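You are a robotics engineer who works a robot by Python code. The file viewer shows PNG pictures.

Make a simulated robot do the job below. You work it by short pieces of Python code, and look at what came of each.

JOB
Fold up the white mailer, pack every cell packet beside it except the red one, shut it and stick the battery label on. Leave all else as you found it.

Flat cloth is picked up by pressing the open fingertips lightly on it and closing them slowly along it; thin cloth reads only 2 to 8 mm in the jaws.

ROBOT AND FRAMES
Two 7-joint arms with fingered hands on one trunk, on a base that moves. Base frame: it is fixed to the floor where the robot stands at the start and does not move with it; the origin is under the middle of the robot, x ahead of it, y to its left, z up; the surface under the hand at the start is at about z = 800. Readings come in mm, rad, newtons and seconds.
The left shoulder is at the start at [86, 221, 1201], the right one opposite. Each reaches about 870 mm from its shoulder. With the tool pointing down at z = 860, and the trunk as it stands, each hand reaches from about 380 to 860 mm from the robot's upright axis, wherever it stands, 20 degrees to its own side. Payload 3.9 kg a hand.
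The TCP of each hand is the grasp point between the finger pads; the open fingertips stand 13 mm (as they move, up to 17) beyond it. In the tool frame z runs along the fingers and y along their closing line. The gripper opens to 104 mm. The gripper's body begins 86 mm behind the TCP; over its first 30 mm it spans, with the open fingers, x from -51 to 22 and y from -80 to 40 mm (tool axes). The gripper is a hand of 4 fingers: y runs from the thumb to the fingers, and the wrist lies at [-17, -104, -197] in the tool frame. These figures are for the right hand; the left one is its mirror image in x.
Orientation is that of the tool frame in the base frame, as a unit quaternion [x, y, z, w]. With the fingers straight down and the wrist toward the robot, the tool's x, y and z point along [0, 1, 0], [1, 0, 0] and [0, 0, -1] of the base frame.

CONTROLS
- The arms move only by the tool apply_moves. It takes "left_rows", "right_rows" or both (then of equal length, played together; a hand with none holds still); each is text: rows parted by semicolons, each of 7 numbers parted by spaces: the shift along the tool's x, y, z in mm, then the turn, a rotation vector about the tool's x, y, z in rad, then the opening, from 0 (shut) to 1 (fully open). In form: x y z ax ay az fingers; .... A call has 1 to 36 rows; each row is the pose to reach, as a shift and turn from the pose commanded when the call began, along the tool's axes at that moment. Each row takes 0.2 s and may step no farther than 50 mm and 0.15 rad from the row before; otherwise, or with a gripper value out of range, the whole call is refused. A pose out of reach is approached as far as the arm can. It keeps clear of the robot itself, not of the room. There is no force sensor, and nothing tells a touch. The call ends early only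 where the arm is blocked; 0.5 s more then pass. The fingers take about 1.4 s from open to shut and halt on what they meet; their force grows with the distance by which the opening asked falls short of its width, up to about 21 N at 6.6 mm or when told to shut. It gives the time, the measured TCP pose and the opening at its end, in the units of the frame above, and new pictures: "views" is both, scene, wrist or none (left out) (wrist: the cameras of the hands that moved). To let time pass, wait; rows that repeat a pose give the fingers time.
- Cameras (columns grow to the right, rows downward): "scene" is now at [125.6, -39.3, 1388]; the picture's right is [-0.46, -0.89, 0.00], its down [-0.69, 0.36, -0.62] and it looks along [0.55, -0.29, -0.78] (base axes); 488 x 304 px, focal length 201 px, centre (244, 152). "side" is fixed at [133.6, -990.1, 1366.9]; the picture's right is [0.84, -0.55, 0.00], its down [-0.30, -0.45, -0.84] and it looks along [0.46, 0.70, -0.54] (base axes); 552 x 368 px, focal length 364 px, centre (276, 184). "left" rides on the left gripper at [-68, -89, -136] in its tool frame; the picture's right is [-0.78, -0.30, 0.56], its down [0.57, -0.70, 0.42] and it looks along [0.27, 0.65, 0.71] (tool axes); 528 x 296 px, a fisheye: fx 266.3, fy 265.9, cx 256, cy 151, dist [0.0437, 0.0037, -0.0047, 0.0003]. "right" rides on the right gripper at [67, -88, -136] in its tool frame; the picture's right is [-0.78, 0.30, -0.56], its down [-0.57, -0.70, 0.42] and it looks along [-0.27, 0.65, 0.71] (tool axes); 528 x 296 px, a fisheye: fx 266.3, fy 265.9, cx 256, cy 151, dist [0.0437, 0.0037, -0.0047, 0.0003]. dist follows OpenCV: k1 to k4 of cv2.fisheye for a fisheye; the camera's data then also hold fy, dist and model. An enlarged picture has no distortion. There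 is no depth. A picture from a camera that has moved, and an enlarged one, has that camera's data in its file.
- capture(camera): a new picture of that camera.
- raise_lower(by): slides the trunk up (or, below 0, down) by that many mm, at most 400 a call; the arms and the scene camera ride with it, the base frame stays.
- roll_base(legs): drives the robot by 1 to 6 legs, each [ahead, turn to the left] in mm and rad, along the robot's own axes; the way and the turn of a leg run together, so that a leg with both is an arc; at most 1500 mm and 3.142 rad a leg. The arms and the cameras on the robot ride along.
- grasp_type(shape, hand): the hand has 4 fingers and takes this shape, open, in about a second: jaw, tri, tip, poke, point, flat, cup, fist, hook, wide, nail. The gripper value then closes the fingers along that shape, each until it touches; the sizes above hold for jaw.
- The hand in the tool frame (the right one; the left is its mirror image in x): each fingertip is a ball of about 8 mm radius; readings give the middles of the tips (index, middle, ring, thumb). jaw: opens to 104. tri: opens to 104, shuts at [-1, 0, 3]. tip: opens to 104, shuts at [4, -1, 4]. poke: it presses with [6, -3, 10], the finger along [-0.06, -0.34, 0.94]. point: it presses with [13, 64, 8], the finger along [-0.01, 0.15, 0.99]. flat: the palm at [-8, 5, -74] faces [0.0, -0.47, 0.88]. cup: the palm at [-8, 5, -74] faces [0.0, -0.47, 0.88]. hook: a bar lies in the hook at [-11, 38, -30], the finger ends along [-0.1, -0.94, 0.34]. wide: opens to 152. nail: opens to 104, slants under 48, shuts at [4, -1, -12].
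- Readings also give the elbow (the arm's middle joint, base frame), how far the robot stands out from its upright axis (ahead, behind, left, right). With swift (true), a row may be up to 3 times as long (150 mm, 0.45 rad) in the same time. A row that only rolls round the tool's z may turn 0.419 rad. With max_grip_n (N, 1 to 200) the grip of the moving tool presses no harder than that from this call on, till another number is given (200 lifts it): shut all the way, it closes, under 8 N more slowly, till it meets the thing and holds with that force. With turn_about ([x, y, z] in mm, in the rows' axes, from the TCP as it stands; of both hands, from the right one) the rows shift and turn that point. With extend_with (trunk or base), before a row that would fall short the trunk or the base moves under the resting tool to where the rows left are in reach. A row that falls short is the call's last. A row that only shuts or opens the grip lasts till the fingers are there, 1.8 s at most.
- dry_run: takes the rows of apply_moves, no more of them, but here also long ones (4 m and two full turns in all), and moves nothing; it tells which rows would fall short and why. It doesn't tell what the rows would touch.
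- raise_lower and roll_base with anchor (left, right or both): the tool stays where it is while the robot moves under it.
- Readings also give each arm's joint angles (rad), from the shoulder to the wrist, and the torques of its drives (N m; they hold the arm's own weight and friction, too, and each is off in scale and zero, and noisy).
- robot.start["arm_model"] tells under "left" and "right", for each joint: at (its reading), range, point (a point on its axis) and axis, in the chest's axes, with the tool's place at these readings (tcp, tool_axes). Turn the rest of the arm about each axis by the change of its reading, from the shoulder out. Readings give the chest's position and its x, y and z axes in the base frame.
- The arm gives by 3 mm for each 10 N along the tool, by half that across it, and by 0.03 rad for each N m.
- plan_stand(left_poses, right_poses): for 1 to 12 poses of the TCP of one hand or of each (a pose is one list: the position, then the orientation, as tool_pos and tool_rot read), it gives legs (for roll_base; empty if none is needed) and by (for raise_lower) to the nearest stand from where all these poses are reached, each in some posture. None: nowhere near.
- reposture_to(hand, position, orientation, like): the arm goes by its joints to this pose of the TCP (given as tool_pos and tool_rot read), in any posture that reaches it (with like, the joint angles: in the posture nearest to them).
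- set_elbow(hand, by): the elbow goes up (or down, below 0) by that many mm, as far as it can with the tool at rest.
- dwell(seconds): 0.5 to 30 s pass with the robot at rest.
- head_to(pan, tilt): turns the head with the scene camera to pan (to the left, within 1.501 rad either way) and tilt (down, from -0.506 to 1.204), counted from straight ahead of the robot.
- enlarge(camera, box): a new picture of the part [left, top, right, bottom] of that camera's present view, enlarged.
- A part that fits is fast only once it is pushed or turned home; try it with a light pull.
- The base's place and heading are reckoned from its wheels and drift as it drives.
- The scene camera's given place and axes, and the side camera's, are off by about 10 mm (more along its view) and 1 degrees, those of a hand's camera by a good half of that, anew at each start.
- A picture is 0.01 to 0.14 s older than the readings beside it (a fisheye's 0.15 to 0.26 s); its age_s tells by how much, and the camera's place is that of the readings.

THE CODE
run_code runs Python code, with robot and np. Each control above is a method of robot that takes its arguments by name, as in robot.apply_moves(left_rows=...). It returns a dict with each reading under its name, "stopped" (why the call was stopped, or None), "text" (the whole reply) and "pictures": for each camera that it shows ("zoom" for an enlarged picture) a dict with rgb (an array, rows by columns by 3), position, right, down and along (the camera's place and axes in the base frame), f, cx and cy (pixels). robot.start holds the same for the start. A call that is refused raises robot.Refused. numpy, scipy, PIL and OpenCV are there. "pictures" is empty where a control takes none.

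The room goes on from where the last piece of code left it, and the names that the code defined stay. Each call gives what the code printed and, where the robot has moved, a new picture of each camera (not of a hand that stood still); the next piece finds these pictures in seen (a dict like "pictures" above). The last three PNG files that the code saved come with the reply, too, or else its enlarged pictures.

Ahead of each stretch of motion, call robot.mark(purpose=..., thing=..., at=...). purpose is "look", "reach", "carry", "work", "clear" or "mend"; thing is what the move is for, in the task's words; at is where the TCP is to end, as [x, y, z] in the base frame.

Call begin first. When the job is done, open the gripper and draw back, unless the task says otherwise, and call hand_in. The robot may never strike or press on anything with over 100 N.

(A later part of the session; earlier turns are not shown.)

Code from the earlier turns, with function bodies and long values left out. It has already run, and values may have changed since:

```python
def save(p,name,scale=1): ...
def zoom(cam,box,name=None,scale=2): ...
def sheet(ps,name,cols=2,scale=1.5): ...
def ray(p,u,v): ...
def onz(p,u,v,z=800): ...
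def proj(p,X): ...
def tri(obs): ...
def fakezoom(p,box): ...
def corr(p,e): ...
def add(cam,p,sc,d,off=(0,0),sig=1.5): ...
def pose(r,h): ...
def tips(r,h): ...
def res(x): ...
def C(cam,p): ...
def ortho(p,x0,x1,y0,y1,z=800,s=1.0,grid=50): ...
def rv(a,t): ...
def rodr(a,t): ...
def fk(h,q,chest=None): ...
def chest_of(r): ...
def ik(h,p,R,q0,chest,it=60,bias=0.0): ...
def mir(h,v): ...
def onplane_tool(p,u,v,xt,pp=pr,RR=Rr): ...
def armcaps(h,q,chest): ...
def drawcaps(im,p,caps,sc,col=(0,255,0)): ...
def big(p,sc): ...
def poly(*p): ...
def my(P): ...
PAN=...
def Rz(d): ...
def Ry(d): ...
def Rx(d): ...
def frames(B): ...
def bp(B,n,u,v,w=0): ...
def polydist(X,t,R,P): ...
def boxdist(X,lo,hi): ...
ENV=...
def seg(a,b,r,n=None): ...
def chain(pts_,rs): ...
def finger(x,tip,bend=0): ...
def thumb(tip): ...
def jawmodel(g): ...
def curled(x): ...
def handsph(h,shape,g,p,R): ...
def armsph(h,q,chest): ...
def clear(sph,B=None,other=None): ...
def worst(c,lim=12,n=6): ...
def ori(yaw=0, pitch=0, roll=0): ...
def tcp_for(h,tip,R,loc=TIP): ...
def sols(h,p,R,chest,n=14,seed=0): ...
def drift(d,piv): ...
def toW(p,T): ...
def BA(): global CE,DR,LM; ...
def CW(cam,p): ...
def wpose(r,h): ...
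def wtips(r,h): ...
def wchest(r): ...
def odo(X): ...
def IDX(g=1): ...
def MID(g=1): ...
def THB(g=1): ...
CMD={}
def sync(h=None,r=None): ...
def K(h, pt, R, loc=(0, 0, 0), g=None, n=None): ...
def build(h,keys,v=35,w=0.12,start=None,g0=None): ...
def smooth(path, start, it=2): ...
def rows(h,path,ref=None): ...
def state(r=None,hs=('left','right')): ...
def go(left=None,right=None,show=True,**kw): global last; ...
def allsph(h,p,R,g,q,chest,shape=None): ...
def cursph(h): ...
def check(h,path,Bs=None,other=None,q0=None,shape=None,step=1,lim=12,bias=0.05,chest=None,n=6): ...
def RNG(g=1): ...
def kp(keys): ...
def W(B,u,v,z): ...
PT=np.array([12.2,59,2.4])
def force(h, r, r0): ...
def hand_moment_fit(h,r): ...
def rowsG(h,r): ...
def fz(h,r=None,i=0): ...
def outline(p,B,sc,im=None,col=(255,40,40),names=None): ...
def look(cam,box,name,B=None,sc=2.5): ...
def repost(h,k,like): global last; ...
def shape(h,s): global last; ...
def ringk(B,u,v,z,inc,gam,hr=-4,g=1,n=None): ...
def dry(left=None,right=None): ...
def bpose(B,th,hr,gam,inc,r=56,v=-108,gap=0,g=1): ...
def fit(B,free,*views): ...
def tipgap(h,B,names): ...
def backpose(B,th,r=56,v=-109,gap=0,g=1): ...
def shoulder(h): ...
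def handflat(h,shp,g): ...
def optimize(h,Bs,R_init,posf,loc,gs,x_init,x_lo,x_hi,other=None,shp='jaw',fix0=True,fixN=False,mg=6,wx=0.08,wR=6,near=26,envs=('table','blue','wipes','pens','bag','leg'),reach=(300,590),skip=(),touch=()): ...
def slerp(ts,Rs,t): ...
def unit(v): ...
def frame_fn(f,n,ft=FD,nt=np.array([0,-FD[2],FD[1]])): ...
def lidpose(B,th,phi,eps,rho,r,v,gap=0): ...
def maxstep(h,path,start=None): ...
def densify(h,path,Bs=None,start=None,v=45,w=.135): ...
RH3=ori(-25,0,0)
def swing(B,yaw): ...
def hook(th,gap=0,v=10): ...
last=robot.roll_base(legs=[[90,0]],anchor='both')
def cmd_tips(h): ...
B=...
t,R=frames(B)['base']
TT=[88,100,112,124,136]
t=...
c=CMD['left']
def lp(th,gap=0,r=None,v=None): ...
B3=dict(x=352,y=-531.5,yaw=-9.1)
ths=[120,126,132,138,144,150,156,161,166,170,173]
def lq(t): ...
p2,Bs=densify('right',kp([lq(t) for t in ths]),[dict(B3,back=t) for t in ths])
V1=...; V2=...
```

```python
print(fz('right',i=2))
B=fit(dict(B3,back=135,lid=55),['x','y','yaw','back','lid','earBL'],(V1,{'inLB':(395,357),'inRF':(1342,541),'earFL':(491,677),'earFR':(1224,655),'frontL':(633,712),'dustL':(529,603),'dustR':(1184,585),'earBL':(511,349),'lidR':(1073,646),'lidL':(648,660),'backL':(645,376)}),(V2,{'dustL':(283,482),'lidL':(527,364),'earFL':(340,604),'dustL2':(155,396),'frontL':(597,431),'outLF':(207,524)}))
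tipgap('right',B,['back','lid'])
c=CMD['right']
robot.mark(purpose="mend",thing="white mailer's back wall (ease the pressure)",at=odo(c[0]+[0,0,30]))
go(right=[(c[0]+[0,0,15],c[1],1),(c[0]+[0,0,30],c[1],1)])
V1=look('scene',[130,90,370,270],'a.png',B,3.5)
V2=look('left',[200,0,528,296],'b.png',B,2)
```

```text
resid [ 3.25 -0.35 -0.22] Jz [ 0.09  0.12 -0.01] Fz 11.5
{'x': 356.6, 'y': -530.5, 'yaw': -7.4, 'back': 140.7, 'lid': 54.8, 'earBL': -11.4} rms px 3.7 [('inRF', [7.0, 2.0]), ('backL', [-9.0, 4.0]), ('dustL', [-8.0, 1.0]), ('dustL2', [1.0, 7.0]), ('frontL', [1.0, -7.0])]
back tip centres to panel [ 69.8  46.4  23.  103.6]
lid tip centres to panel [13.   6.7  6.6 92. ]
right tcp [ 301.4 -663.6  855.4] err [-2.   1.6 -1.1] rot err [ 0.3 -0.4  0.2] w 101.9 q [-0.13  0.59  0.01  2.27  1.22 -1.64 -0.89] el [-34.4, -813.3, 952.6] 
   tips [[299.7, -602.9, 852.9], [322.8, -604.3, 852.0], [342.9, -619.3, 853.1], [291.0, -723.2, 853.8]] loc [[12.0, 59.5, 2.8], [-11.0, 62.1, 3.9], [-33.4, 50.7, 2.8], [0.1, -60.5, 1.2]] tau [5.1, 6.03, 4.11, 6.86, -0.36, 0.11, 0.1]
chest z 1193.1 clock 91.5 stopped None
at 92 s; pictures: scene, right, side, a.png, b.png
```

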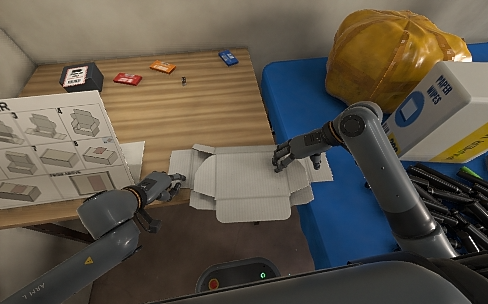

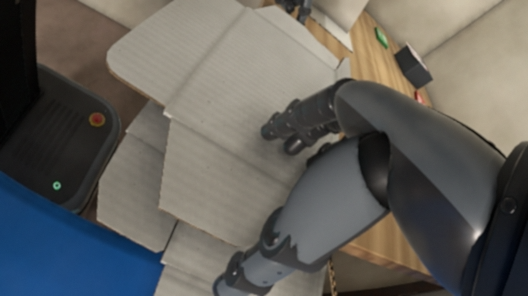

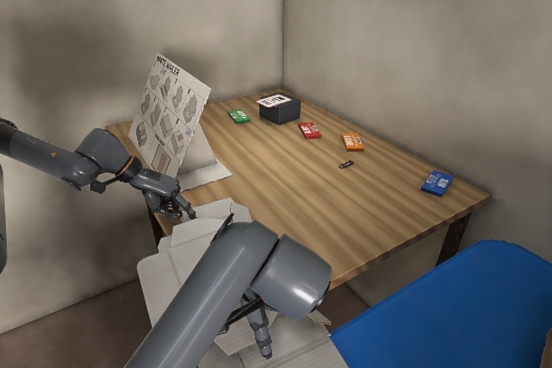

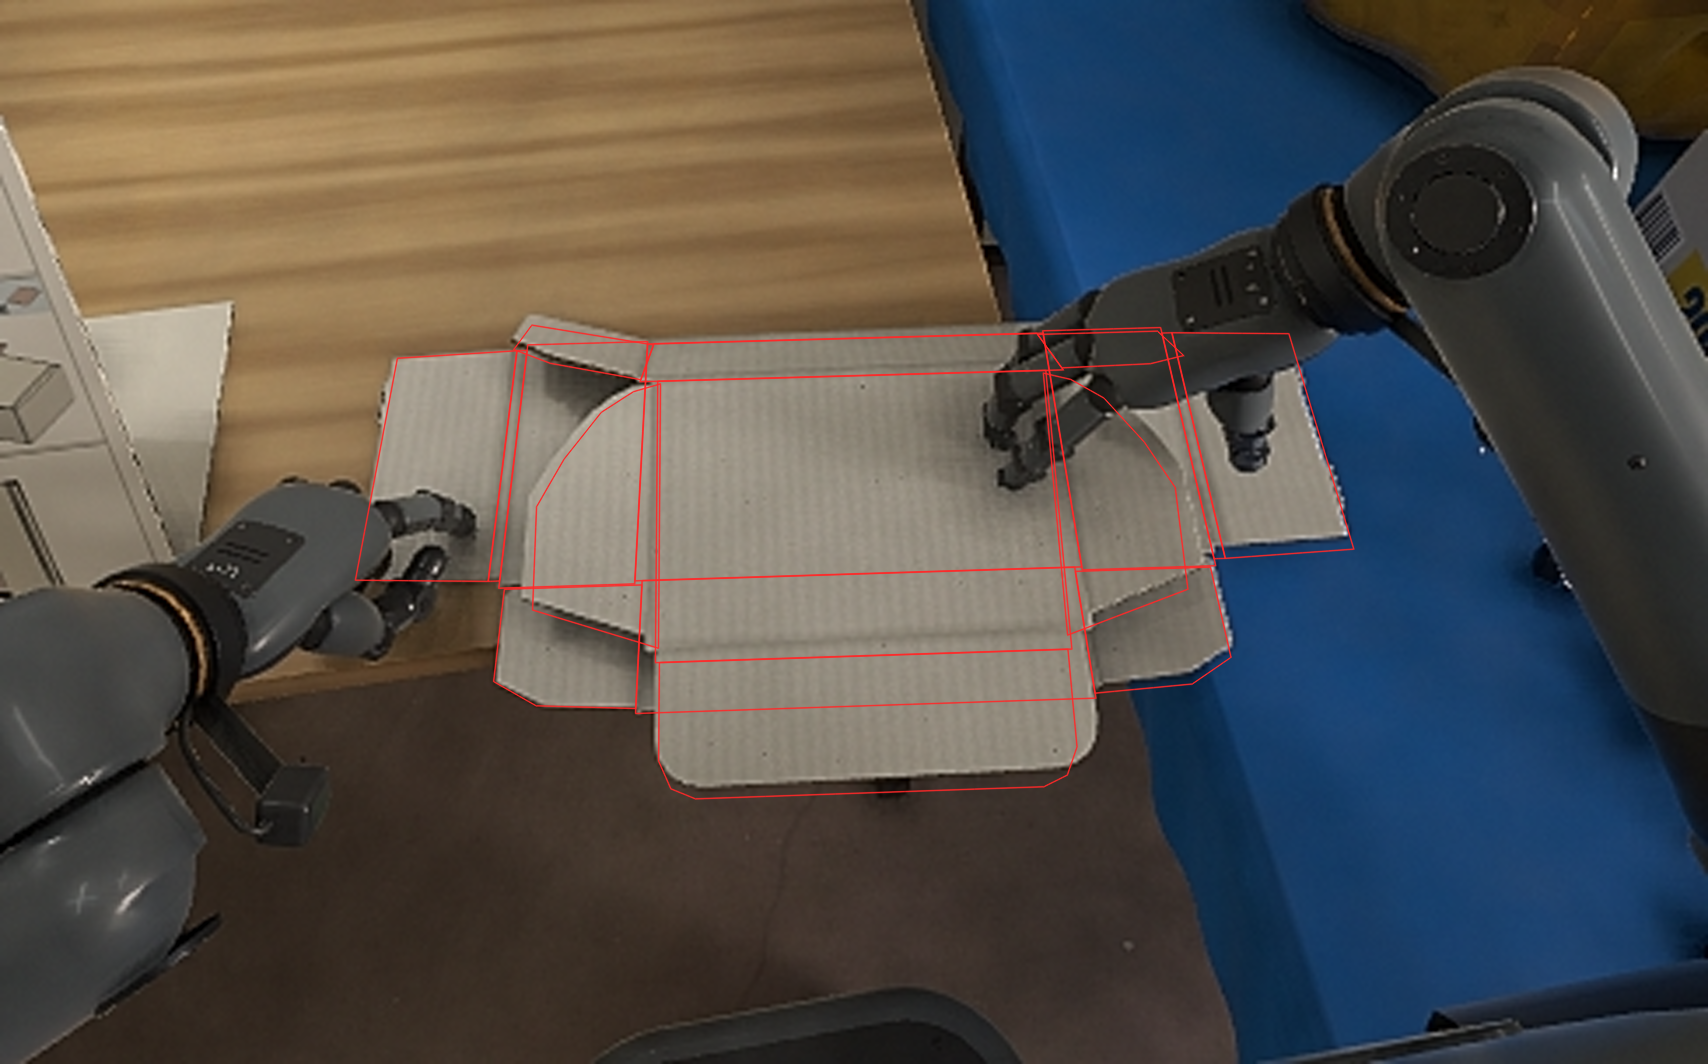

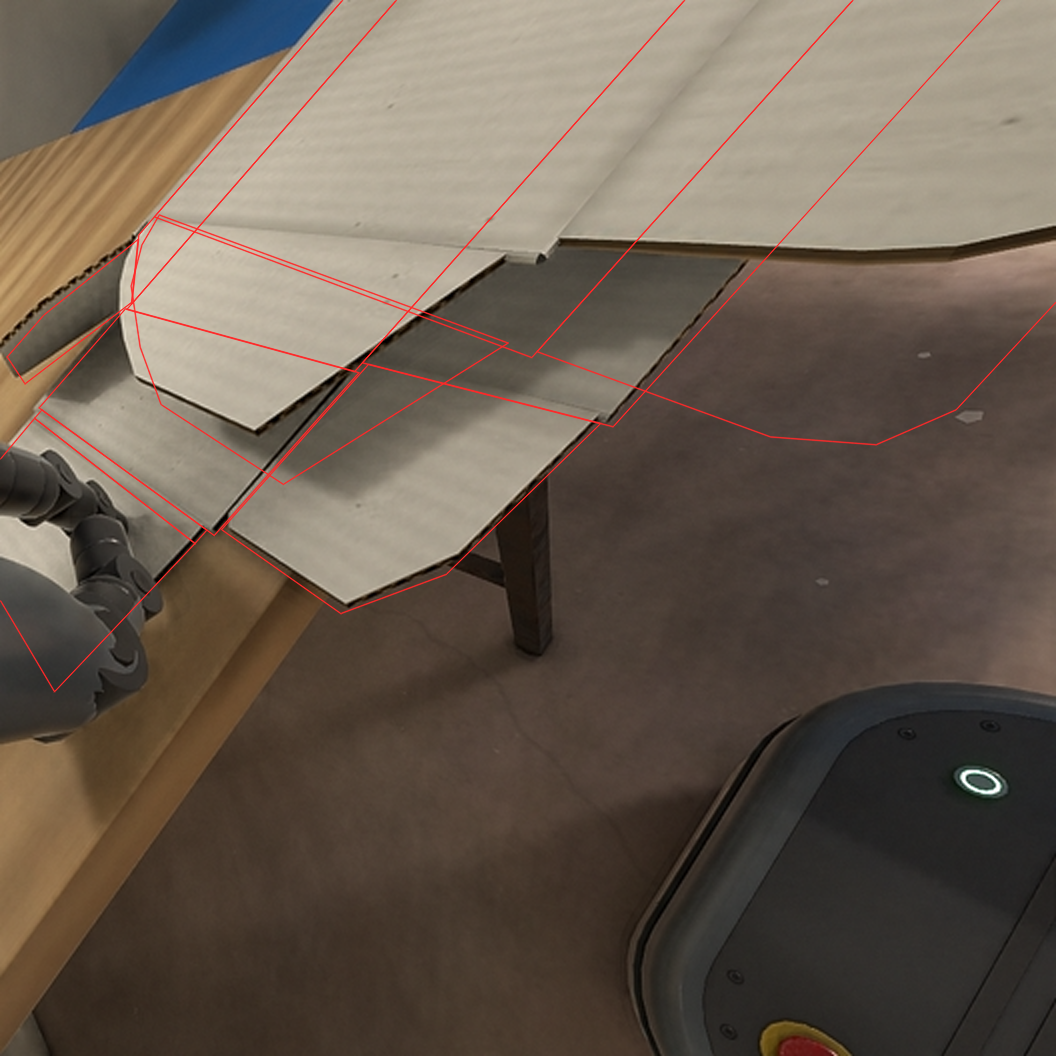

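```python
B4=dict(x=357,y=-530,yaw=-7.2)
Rc=CMD['right'][1]
st=[(132,38),(122,34),(111,31),(100,29),(89,27),(78,26),(68,25),(58,24)]
ks=[K('right',bp(dict(B4,back=a,lid=b),'lid',146.5+np.interp(a,[58,132],[75,52]),np.interp(a,[58,90,132],[-135,-110,-82]),-9),ori(np.interp(a,[58,132],[88,76]),np.interp(a,[58,132],[20,0]),0),IDX(),g=1,n=1) for a,b in st]
Bs=[dict(B4,back=a,lid=b) for a,b in st]
p2,Bs=densify('right',kp(ks),Bs,v=22)
p3=build('right',[K('right',bp(Bs[-1],'lid',215,-165,-22),ori(85,22,0),IDX()),K('right',bp(Bs[-1],'lid',205,-200,-20),ori(80,22,0),IDX())],start=p2[-1][:2],v=22)
q=check('right',p2+p3,Bs+[Bs[-1]]*len(p3),None,lim=12,n=5,step=2)
if dry(right=p2+p3):
    robot.mark(purpose="clear",thing="white mailer's back wall",at=odo(p3[-1][0]))
    go(right=p2+p3)
    V1=look('scene',[130,30,370,240],'a.png',Bs[-1],3.5)
    V2=look('left',[150,0,478,296],'b.png',Bs[-1],2)
```

```text
0 [ 313. -667.  866.] [-0.1  0.7 -0.   2.3  1.3 -1.6 -0.8]  mid/lid:-9 index/lid:-7 ring/lid:-1 ring/back:9 mid/dustR:11
2 [ 329. -673.  885.] [-0.1  0.8 -0.   2.2  1.4 -1.5 -0.8]  index/lid:-6 mid/lid:-4 mid/dustR:7 index/dustR:8 ring/lid:10
4 [ 345. -682.  901.] [-0.   0.9  0.   2.2  1.6 -1.4 -0.8]  index/lid:-8 index/dustR:0 mid/lid:0 mid/dustR:4
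6 [ 366. -692.  914.] [ 0.1  1.  -0.   2.1  1.7 -1.4 -0.9]  index/lid:-9 index/dustR:-8 mid/lid:4 mid/dustR:4
8 [ 390. -702.  923.] [ 0.2  1.  -0.   1.9  1.8 -1.4 -1. ]  index/dustR:-9 index/lid:-5 mid/dustR:6 mid/lid:6
10 [ 417. -712.  928.] [ 0.3  1.  -0.1  1.8  1.9 -1.4 -1.1]  index/dustR:-10 index/lid:1 mid/dustR:8 mid/lid:11
12 [ 443. -723.  927.] [ 0.4  1.  -0.2  1.6  1.9 -1.5 -1.2]  index/dustR:-11 index/lid:9 mid/dustR:10
14 [ 469. -733.  922.] [ 0.5  0.9 -0.2  1.4  1.9 -1.6 -1.3]  index/dustR:-6 mid/dustR:4
16 [ 484. -754.  913.] [ 0.6  0.9 -0.2  1.2  2.  -1.6 -1.4]  index/dustR:2 wrist/bag:10
18 [ 480. -787.  903.] [ 0.6  0.9 -0.2  1.2  2.  -1.6 -1.4]  wrist/bag:-20
19 [ 474. -804.  898.] [ 0.5  1.  -0.2  1.2  2.  -1.6 -1.4]  wrist/bag:-18
dry: every row is in reach
right tcp [ 474.1 -801.   897.3] err [ 0.3  2.8 -0.7] rot err [ 0.1 -0.1  0.2] w 101.1 q [ 0.5   0.71  0.18  1.18  1.63 -1.78 -1.38] el [138.7, -836.0, 1026.3] 
   tips [[471.8, -743.6, 917.1], [494.8, -747.8, 916.2], [517.8, -752.4, 919.9], [463.8, -855.2, 873.9]] loc [[12.0, 59.5, 2.8], [-11.4, 58.9, 3.6], [-34.8, 59.7, -0.1], [1.0, -59.9, 0.9]] tau [12.84, 10.71, 4.44, 7.44, 0.6, 0.21, 0.09]
chest z 1193.6 clock 97.2 stopped None
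at 97 s; pictures: scene, right, side, a.png, b.png
```

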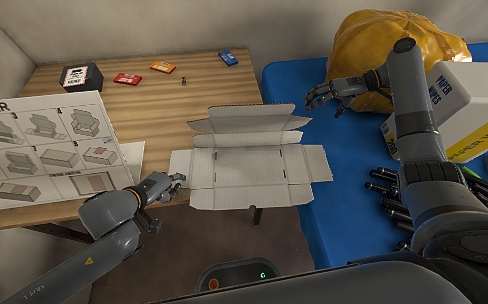

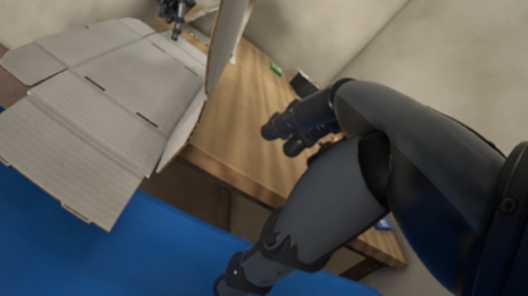

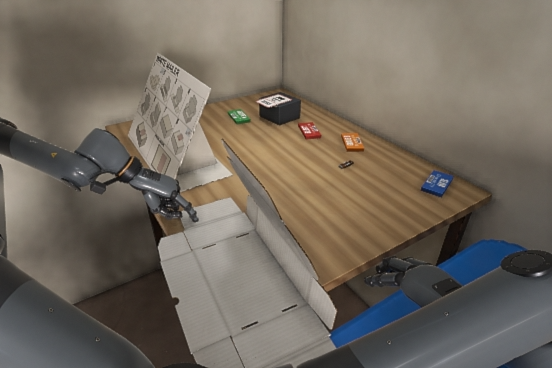

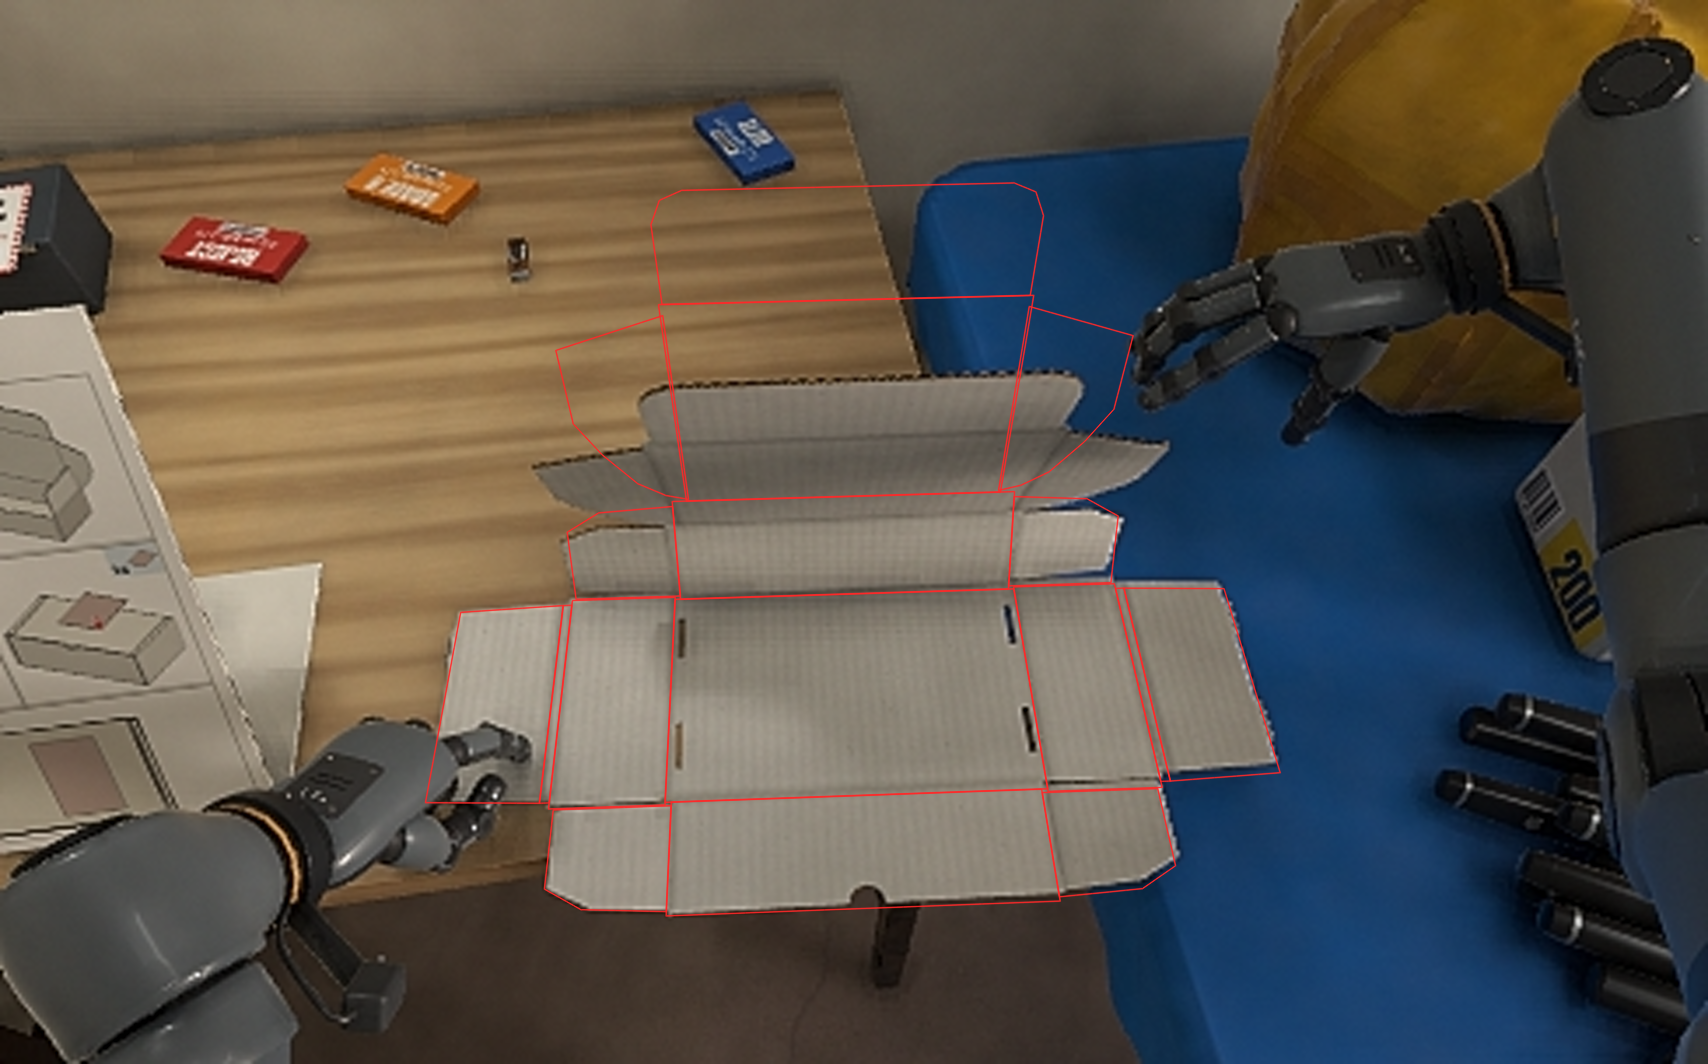

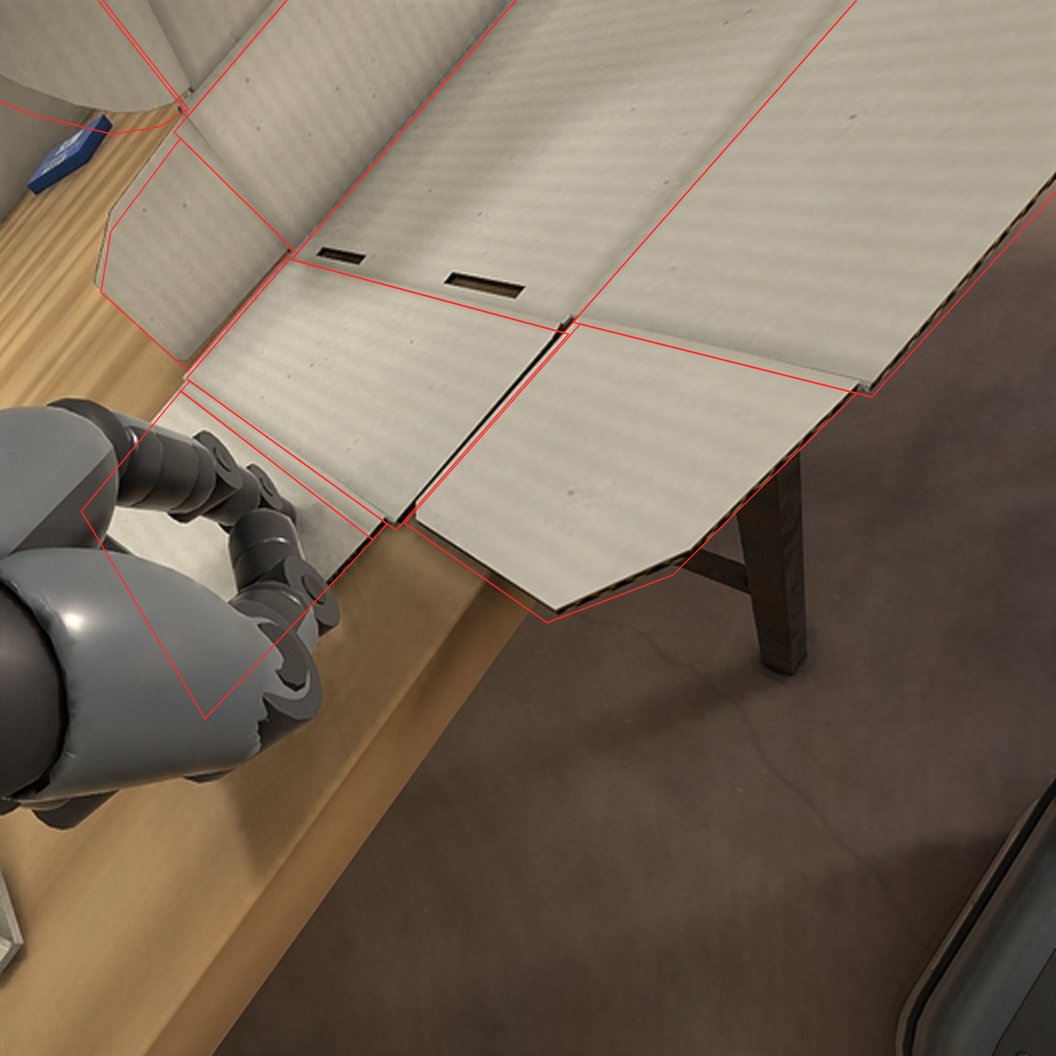

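```python
ENV['bag']=([540,-1400,740],[950,-985,1080])
B=fit(dict(B4,back=68,lid=40),['x','y','yaw','back','lid','tuck','earBL','earBR','dustL','dustR'],(V1,{'slotLB1':(682,620),'slotLB0':(681,657),'slotLF1':(679,724),'slotLF0':(678,768),'slotRB1':(1007,606),'slotRB0':(1013,643),'slotRF1':(1025,707),'slotRF0':(1032,750),'inLB':(461,611),'inRB':(1221,581),'inRF':(1277,763),'earFL':(545,886),'earFR':(1179,851),'frontL':(667,912),'dustL':(531,466),'dustR':(1169,444),'earBR':(1124,518),'earBL':(562,541),'lidR':(1069,431),'lidL':(644,443),'tuckL':(648,393),'tuckR':(1073,376)}),(V2,{'earBL':(94,281),'earBL2':(110,211),'slotLB1':(322,253),'slotLB0':(360,259),'slotLF1':(451,278),'slotLF0':(519,292),'earFL':(558,613),'frontL':(868,392),'backL':(179,118)}))
V3=look('side',[130,110,400,368],'b.png',B,3)
```

```text
{'x': 360.5, 'y': -531.0, 'yaw': -6.3, 'back': 83.0, 'lid': 29.9, 'tuck': -3.0, 'earBL': -6.6, 'earBR': -5.4, 'dustL': -1.5, 'dustR': -0.0} rms px 2.5 [('tuckR', [7.0, 0.0]), ('earBL2', [-2.0, 9.0])]
at 97 s; pictures: b.png
```

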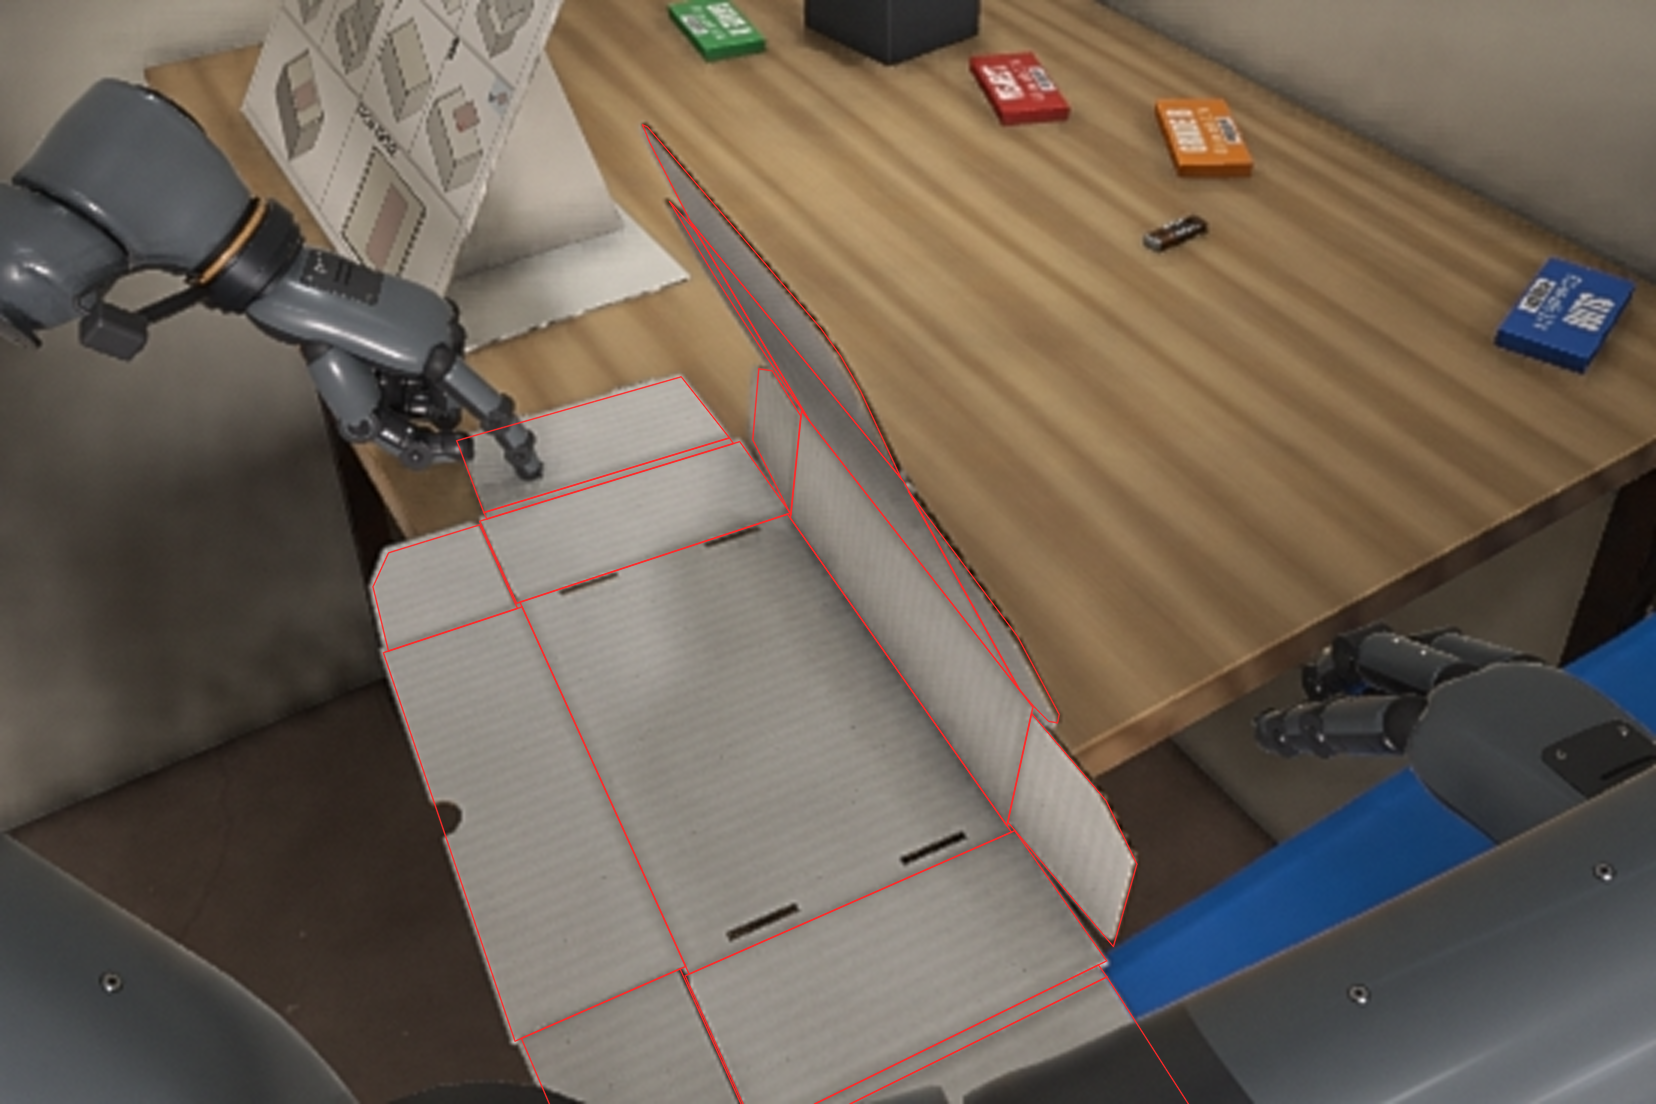

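```python
B5={k:B[k] for k in ('x','y','yaw','back','lid')};B5.update(earBL=-6,earBR=-5)
def ob(B,yaw,pitch=0,roll=0): return Rz(B['yaw'])@ori(yaw,pitch,roll)
RH2=ob(B5,-72,-4)
pL=smooth(build('left',[K('left',W(B5,-44,208,24),RH3,PT,n=2),K('left',W(B5,-30,130,35),ob(B5,-50),PT),K('left',W(B5,2,55,30),RH2,PT),K('left',W(B5,4,50,17),RH2,PT,n=1)],v=35),CMD['left'],1)
qL=check('left',pL,B5,None,lim=25,step=2)
oL=allsph('left',*build('left',[K('left',W(B5,4,50,5),RH2,PT)],start=pL[-1][:2])[-1],qL,wchest(last))
print(worst(clear(oL,dict(B5,front=138)),25,9));dry(left=pL)
def fpose(th,r=58,gap=0,v=-45):
    I=lambda a:np.interp(th,[0,30,60,100,140],a)
    return K('right',bp(dict(B5,front=th),'front',-75.3-r,v,-(8+gap)),ob(B5,I([62,62,62,62,62]),I([33,33,26,14,8])),RNG(),g=1,n=1)
ks=[K('right',W(B5,20,-215,125),ob(B5,85,15),IDX()),K('right',W(B5,-110,-130,110),ob(B5,75,22),RNG()),K('right',W(B5,-168,-62,45),ob(B5,62,30),RNG()),K('right',W(B5,-166,-55,-8),ob(B5,62,33),RNG())]
p1=smooth(build('right',ks,v=42),CMD['right'],1)+[]
p1+=build('right',[K('right',W(B5,-150,-50,-17),ob(B5,62,33),RNG(),n=1),K('right',W(B5,-136,-45,-14),ob(B5,62,33),RNG(),n=1)],start=p1[-1][:2])
ths=[0,8,17,27,38,49,60,71,82,93,104,114,123,130,135]
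p2,Bs=densify('right',kp([fpose(t) for t in ths]),[dict(B5,front=t) for t in ths],start=p1[-1])
q=check('right',p1+p2,[B5]*len(p1)+Bs,oL,lim=14,n=5)
dry(right=p1+p2)
```

```text
0 [ 290. -278.  811.] [-0.1  1.1 -0.7  2.4  0.2 -1.   0.8]  index/inL:-2 index/table:1 index/brL:8 index/outL:14 thumb/inL:22 thumb/table:25
2 [ 297. -294.  829.] [-0.   1.1 -0.8  2.5  0.3 -1.   0.7]  index/brL:15 index/outL:15 index/inL:16 index/table:18
4 [ 309. -317.  833.] [ 0.1  1.1 -0.8  2.4  0.5 -0.9  0.5]  index/outL:20 index/table:23
6 [ 323. -344.  837.] [ 0.3  1.1 -0.9  2.4  0.7 -0.9  0.2]  index/outL:23 index/base:24
8 [ 345. -379.  837.] [ 0.5  1.  -1.   2.2  0.9 -0.9  0. ]  index/base:22 index/table:25
10 [ 366. -413.  833.] [ 0.7  0.9 -1.   2.1  1.1 -1.  -0.1]  palm/dustL:7 wrist/dustL:11 palm/lid:13 index/base:16 ring/lid:17 ring/dustL:17
11 [ 370. -422.  824.] [ 0.7  0.8 -1.1  2.   1.1 -1.  -0.2]  wrist/dustL:1 palm/dustL:2 index/base:6 index/table:9 palm/lid:12 ring/lid:16
index/base:-6 thumb/front:-4 index/table:-3 thumb/earFL:-1 wrist/dustL:1 palm/dustL:7 index/front:15 palm/lid:17 mid/front:19
dry: every row is in reach
0 [ 435. -805.  903.] [ 0.3  0.8  0.2  1.4  1.7 -1.7 -1.3]  
1 [ 396. -806.  908.] [ 0.2  0.9  0.2  1.6  1.8 -1.7 -1.2]  
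2 [ 360. -801.  911.] [-0.   0.9  0.2  1.8  1.9 -1.6 -1.2]  
3 [ 328. -787.  909.] [-0.2  1.   0.3  1.9  1.9 -1.5 -1.2]  
4 [ 299. -767.  905.] [-0.3  0.9  0.4  2.1  1.9 -1.4 -1.1]  
5 [ 270. -747.  900.] [-0.4  0.9  0.4  2.2  1.9 -1.4 -1.1]  
6 [ 242. -727.  896.] [-0.6  0.8  0.4  2.3  1.9 -1.3 -1.1]  
7 [ 213. -707.  892.] [-0.7  0.7  0.4  2.4  1.8 -1.3 -1.1]  
8 [ 188. -686.  884.] [-0.8  0.7  0.4  2.5  1.8 -1.3 -1.2]  
9 [ 170. -665.  870.] [-1.1  1.2  0.4  2.5  2.3 -0.7 -1.5]  
10 [ 156. -642.  852.] [-1.1  1.3  0.3  2.5  2.4 -0.5 -1.6] ERR 4 
11 [ 142. -620.  834.] [-1.1  1.3  0.2  2.5  2.5 -0.4 -1.9]  
12 [ 133. -602.  813.] [-1.1  1.2  0.   2.5  2.4 -0.4 -1.8]  
13 [ 131. -593.  788.] [-1.   1.1 -0.1  2.4  2.2 -0.4 -1.8]  
14 [ 132. -589.  760.] [-0.9  0.9 -0.2  2.3  2.2 -0.5 -1.9]  ring/front:13
15 [ 149. -586.  751.] [-0.9  0.9 -0.2  2.3  2.1 -0.5 -1.8]  ring/front:-2
16 [ 163. -582.  754.] [-0.8  0.9 -0.2  2.3  2.  -0.5 -1.7]  ring/front:-11 mid/front:6
17 [ 166. -583.  761.] [-0.8  0.9 -0.2  2.3  2.  -0.5 -1.7]  ring/front:-9 mid/front:2
18 [ 165. -583.  769.] [-0.8  0.9 -0.2  2.3  2.  -0.5 -1.6]  ring/front:-9 mid/front:3
19 [ 166. -583.  779.] [-0.9  0.9 -0.2  2.4  2.  -0.5 -1.6]  ring/front:-9 mid/front:5
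20 [ 169. -583.  789.] [-0.9  0.9 -0.1  2.4  2.  -0.5 -1.6]  ring/front:-8 mid/front:7
21 [ 173. -584.  800.] [-0.9  1.  -0.1  2.5  1.9 -0.4 -1.5]  ring/front:-9 mid/front:10
22 [ 178. -586.  812.] [-0.8  1.4 -0.2  2.5  2.2 -0.2 -1.6]  ring/front:-9 mid/front:12
23 [ 186. -588.  822.] [-0.6  1.5 -0.2  2.5  2.6 -0.1 -1.8]  ring/front:-7
24 [ 195. -590.  831.] [-0.5  1.7 -0.3  2.5  2.8 -0.  -1.9] ERR 5 ring/front:-4
25 [ 204. -592.  838.] [-0.2  1.7 -0.5  2.5  2.8 -0.  -1.8] ERR 16 ring/front:-2
26 [ 215. -594.  844.] [ 1.   1.8 -1.7  2.5  2.8  0.1 -1.7] ERR 25 ring/front:-2
27 [ 225. -596.  846.] [ 1.6  1.7 -2.3  2.5  2.8  0.1 -1.6] ERR 18 ring/front:-2
28 [ 235. -598.  846.] [ 1.7  1.6 -2.4  2.5  2.8  0.2 -1.6] ERR 10 ring/front:-2
29 [ 244. -599.  844.] [ 1.8  1.6 -2.5  2.5  2.8  0.2 -1.5] ERR 3 ring/front:-2 mid/front:14
30 [ 250. -600.  842.] [ 1.9  1.5 -2.5  2.5  2.8  0.2 -1.4]  ring/front:-1 mid/front:12
31 [ 254. -600.  839.] [ 1.9  1.5 -2.5  2.5  2.8  0.3 -1.4]  ring/front:-1 mid/front:11
dry: right hand would fall short: row 26, 27, 28, 29, 30, 31, 32 (row 26: joint 4, 5 at its end (1 is at the shoulder); short by 11.0 mm and 0.052 rad; another posture of the arm reaches the last pose; with extend_with the robot looks for a place from which the rows are in reach)
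right fingertips at the last pose, as now bent (base frame): [[282.0, -541.0, 845.0], [301.0, -554.0, 844.0], [321.0, -567.0, 848.0], [224.0, -644.0, 829.0]]
at 97 s; pictures: scene, side
```

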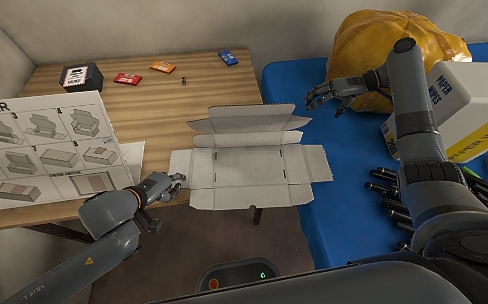

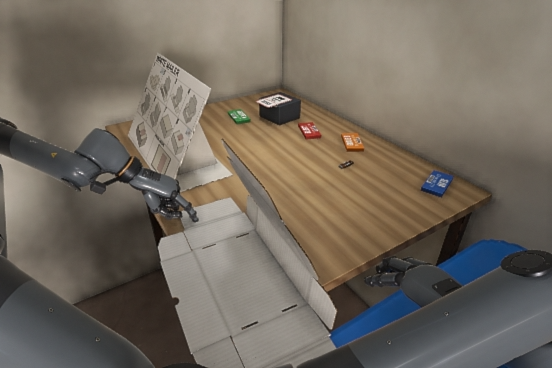

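```python
import inspect
print(B5)
print(PAN)
print(ENV)
state()
p1_=look('scene',[130,30,370,240],'a.png',B5,3.5)
p2_=look('side',[130,110,400,368],'b.png',B5,3)
```

```text
{'x': 360.5, 'y': -531.0, 'yaw': -6.3, 'back': 83.0, 'lid': 29.9, 'earBL': -6, 'earBR': -5}
{'base': (None, None, None, array([[ -75.3, -118.3],
       [  75.3, -118.3],
       [  75.3,  118.3],
       [ -75.3,  118.3]])), 'front': ('base', (-75.3, 0), (-1, 0), array([[-145.5, -114.5],
       [ -75.3, -114.5],
       [ -75.3,  114.5],
       [-145.5,  114.5]])), 'back': ('base', (75.3, 0), (1, 0), array([[  75.3, -114.5],
       [ 146.5, -114.5],
       [ 146.5,  114.5],
       [  75.3,  114.5]])), 'lid': ('back', (146.5, 0), (1, 0), array([[ 146.5, -105. ],
       [ 294. , -105. ],
       [ 294. ,  105. ],
       [ 146.5,  105. ]])), 'tuck': ('lid', (294, 0), (1, 0), array([[ 294., -103.],
       [ 341., -103.],
       [ 354.,  -97.],
       [ 359.,  -85.],
       [ 359.,   85.],
       [ 354.,   97.],
       [ 341.,  103.],
       [ 294.,  103.]])), 'earFL': ('front', (0, 114.5), (0, 1), array([[-143. ,  114.5],
       [ -77.7,  114.5],
       [ -77.7,  186.5],
       [-127. ,  186.5],
       [-140. ,  164. ]])), 'earBL': ('back', (0, 114.5), (0, 1), array([[ 77.7, 114.5],
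       [143. , 114.5],
       [140. , 164. ],
       [127. , 186.5],
       [ 77.7, 186.5]])), 'dustL': ('lid', (0, 103.5), (0, 1), array([[148. , 103.5],
       [287. , 103.5],
       [266. , 167.5],
       [213. , 167.5],
       [188. , 154. ],
       [163. , 135. ],
       [152. , 118. ]])), 'outL': ('base', (0, 118.3), (0, 1), array([[-77. , 118.3],
       [ 77. , 118.3],
       [ 77. , 189.5],
       [-77. , 189.5]])), 'brL': ('outL', (0, 189.5), (0, 1), array([[-73. , 189.5],
       [ 73. , 189.5],
       [ 73. , 195.5],
       [-73. , 195.5]])), 'inL': ('brL', (0, 195.5), (0, 1), array([[-73. , 195.5],
       [ 73. , 195.5],
       [ 70. , 265.5],
       [-70. , 265.5]])), 'earFR': ('front', (0, -114.5), (0, -1), array([[-140. , -164. ],
       [-127. , -186.5],
       [ -77.7, -186.5],
       [ -77.7, -114.5],
       [-143. , -114.5]])), 'earBR': ('back', (0, -114.5), (0, -1), array([[  77.7, -186.5],
       [ 127. , -186.5],
       [ 140. , -164. ],
       [ 143. , -114.5],
       [  77.7, -114.5]])), 'dustR': ('lid', (0, -103.5), (0, -1), array([[ 152. , -118. ],
       [ 163. , -135. ],
       [ 188. , -154. ],
       [ 213. , -167.5],
       [ 266. , -167.5],
       [ 287. , -103.5],
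       [ 148. , -103.5]])), 'outR': ('base', (0, -118.3), (0, -1), array([[ -77. , -189.5],
       [  77. , -189.5],
       [  77. , -118.3],
       [ -77. , -118.3]])), 'brR': ('outR', (0, -189.5), (0, -1), array([[ -73. , -195.5],
       [  73. , -195.5],
       [  73. , -189.5],
       [ -73. , -189.5]])), 'inR': ('brR', (0, -195.5), (0, -1), array([[ -70. , -265.5],
       [  70. , -265.5],
       [  73. , -195.5],
       [ -73. , -195.5]]))}
{'table': ([267, -634, 772], [1060, 400, 800]), 'leg': ([295, -612, 0], [355, -550, 775]), 'blue': ([-600, -2300, 620], [950, -699, 761]), 'wipes': ([290, -1400, 740], [500, -1055, 1130]), 'wall': ([1065, -2000, 0], [1300, 600, 2000]), 'wallL': ([-2000, 405, 0], [1300, 600, 2000]), 'disp': ([795, 25, 800], [915, 165, 876]), 'bag': ([540, -1400, 740], [950, -985, 1080]), 'pens': ([-250, -1400, 740], [300, -895, 810])}
left tcp [ 290.6 -278.6  804.4] err [ 1.3 -5.4  9. ] rot err [-1.5 -2.2 -0.4] w 96.1 q [-0.2   1.08 -0.72  2.41  0.11 -0.87  0.76] el [-32.0, 39.9, 1039.8] 
   tips [[342.1, -318.0, 808.4], [286.8, -264.5, 860.0], [291.9, -244.9, 864.8], [308.9, -307.0, 832.6]] loc [[-13.5, 63.6, -1.0], [10.7, -6.9, -56.0], [30.6, -10.5, -61.2], [-18.0, 30.0, -26.7]] tau [2.33, 3.95, 2.08, 3.22, 0.13, -0.41, 0.06]
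right tcp [ 474.1 -801.   897.3] err [ 0.3  2.8 -0.7] rot err [ 0.1 -0.1  0.2] w 101.1 q [ 0.5   0.71  0.18  1.18  1.63 -1.78 -1.38] el [138.7, -836.0, 1026.3] 
   tips [[471.8, -743.6, 917.1], [494.8, -747.8, 916.2], [517.8, -752.4, 919.9], [463.8, -855.2, 873.9]] loc [[12.0, 59.5, 2.8], [-11.4, 58.9, 3.6], [-34.8, 59.7, -0.1], [1.0, -59.9, 0.9]] tau [12.84, 10.71, 4.44, 7.44, 0.6, 0.21, 0.09]
chest z 1193.6 clock 97.2 stopped None
at 97 s; pictures: a.png, b.png
```

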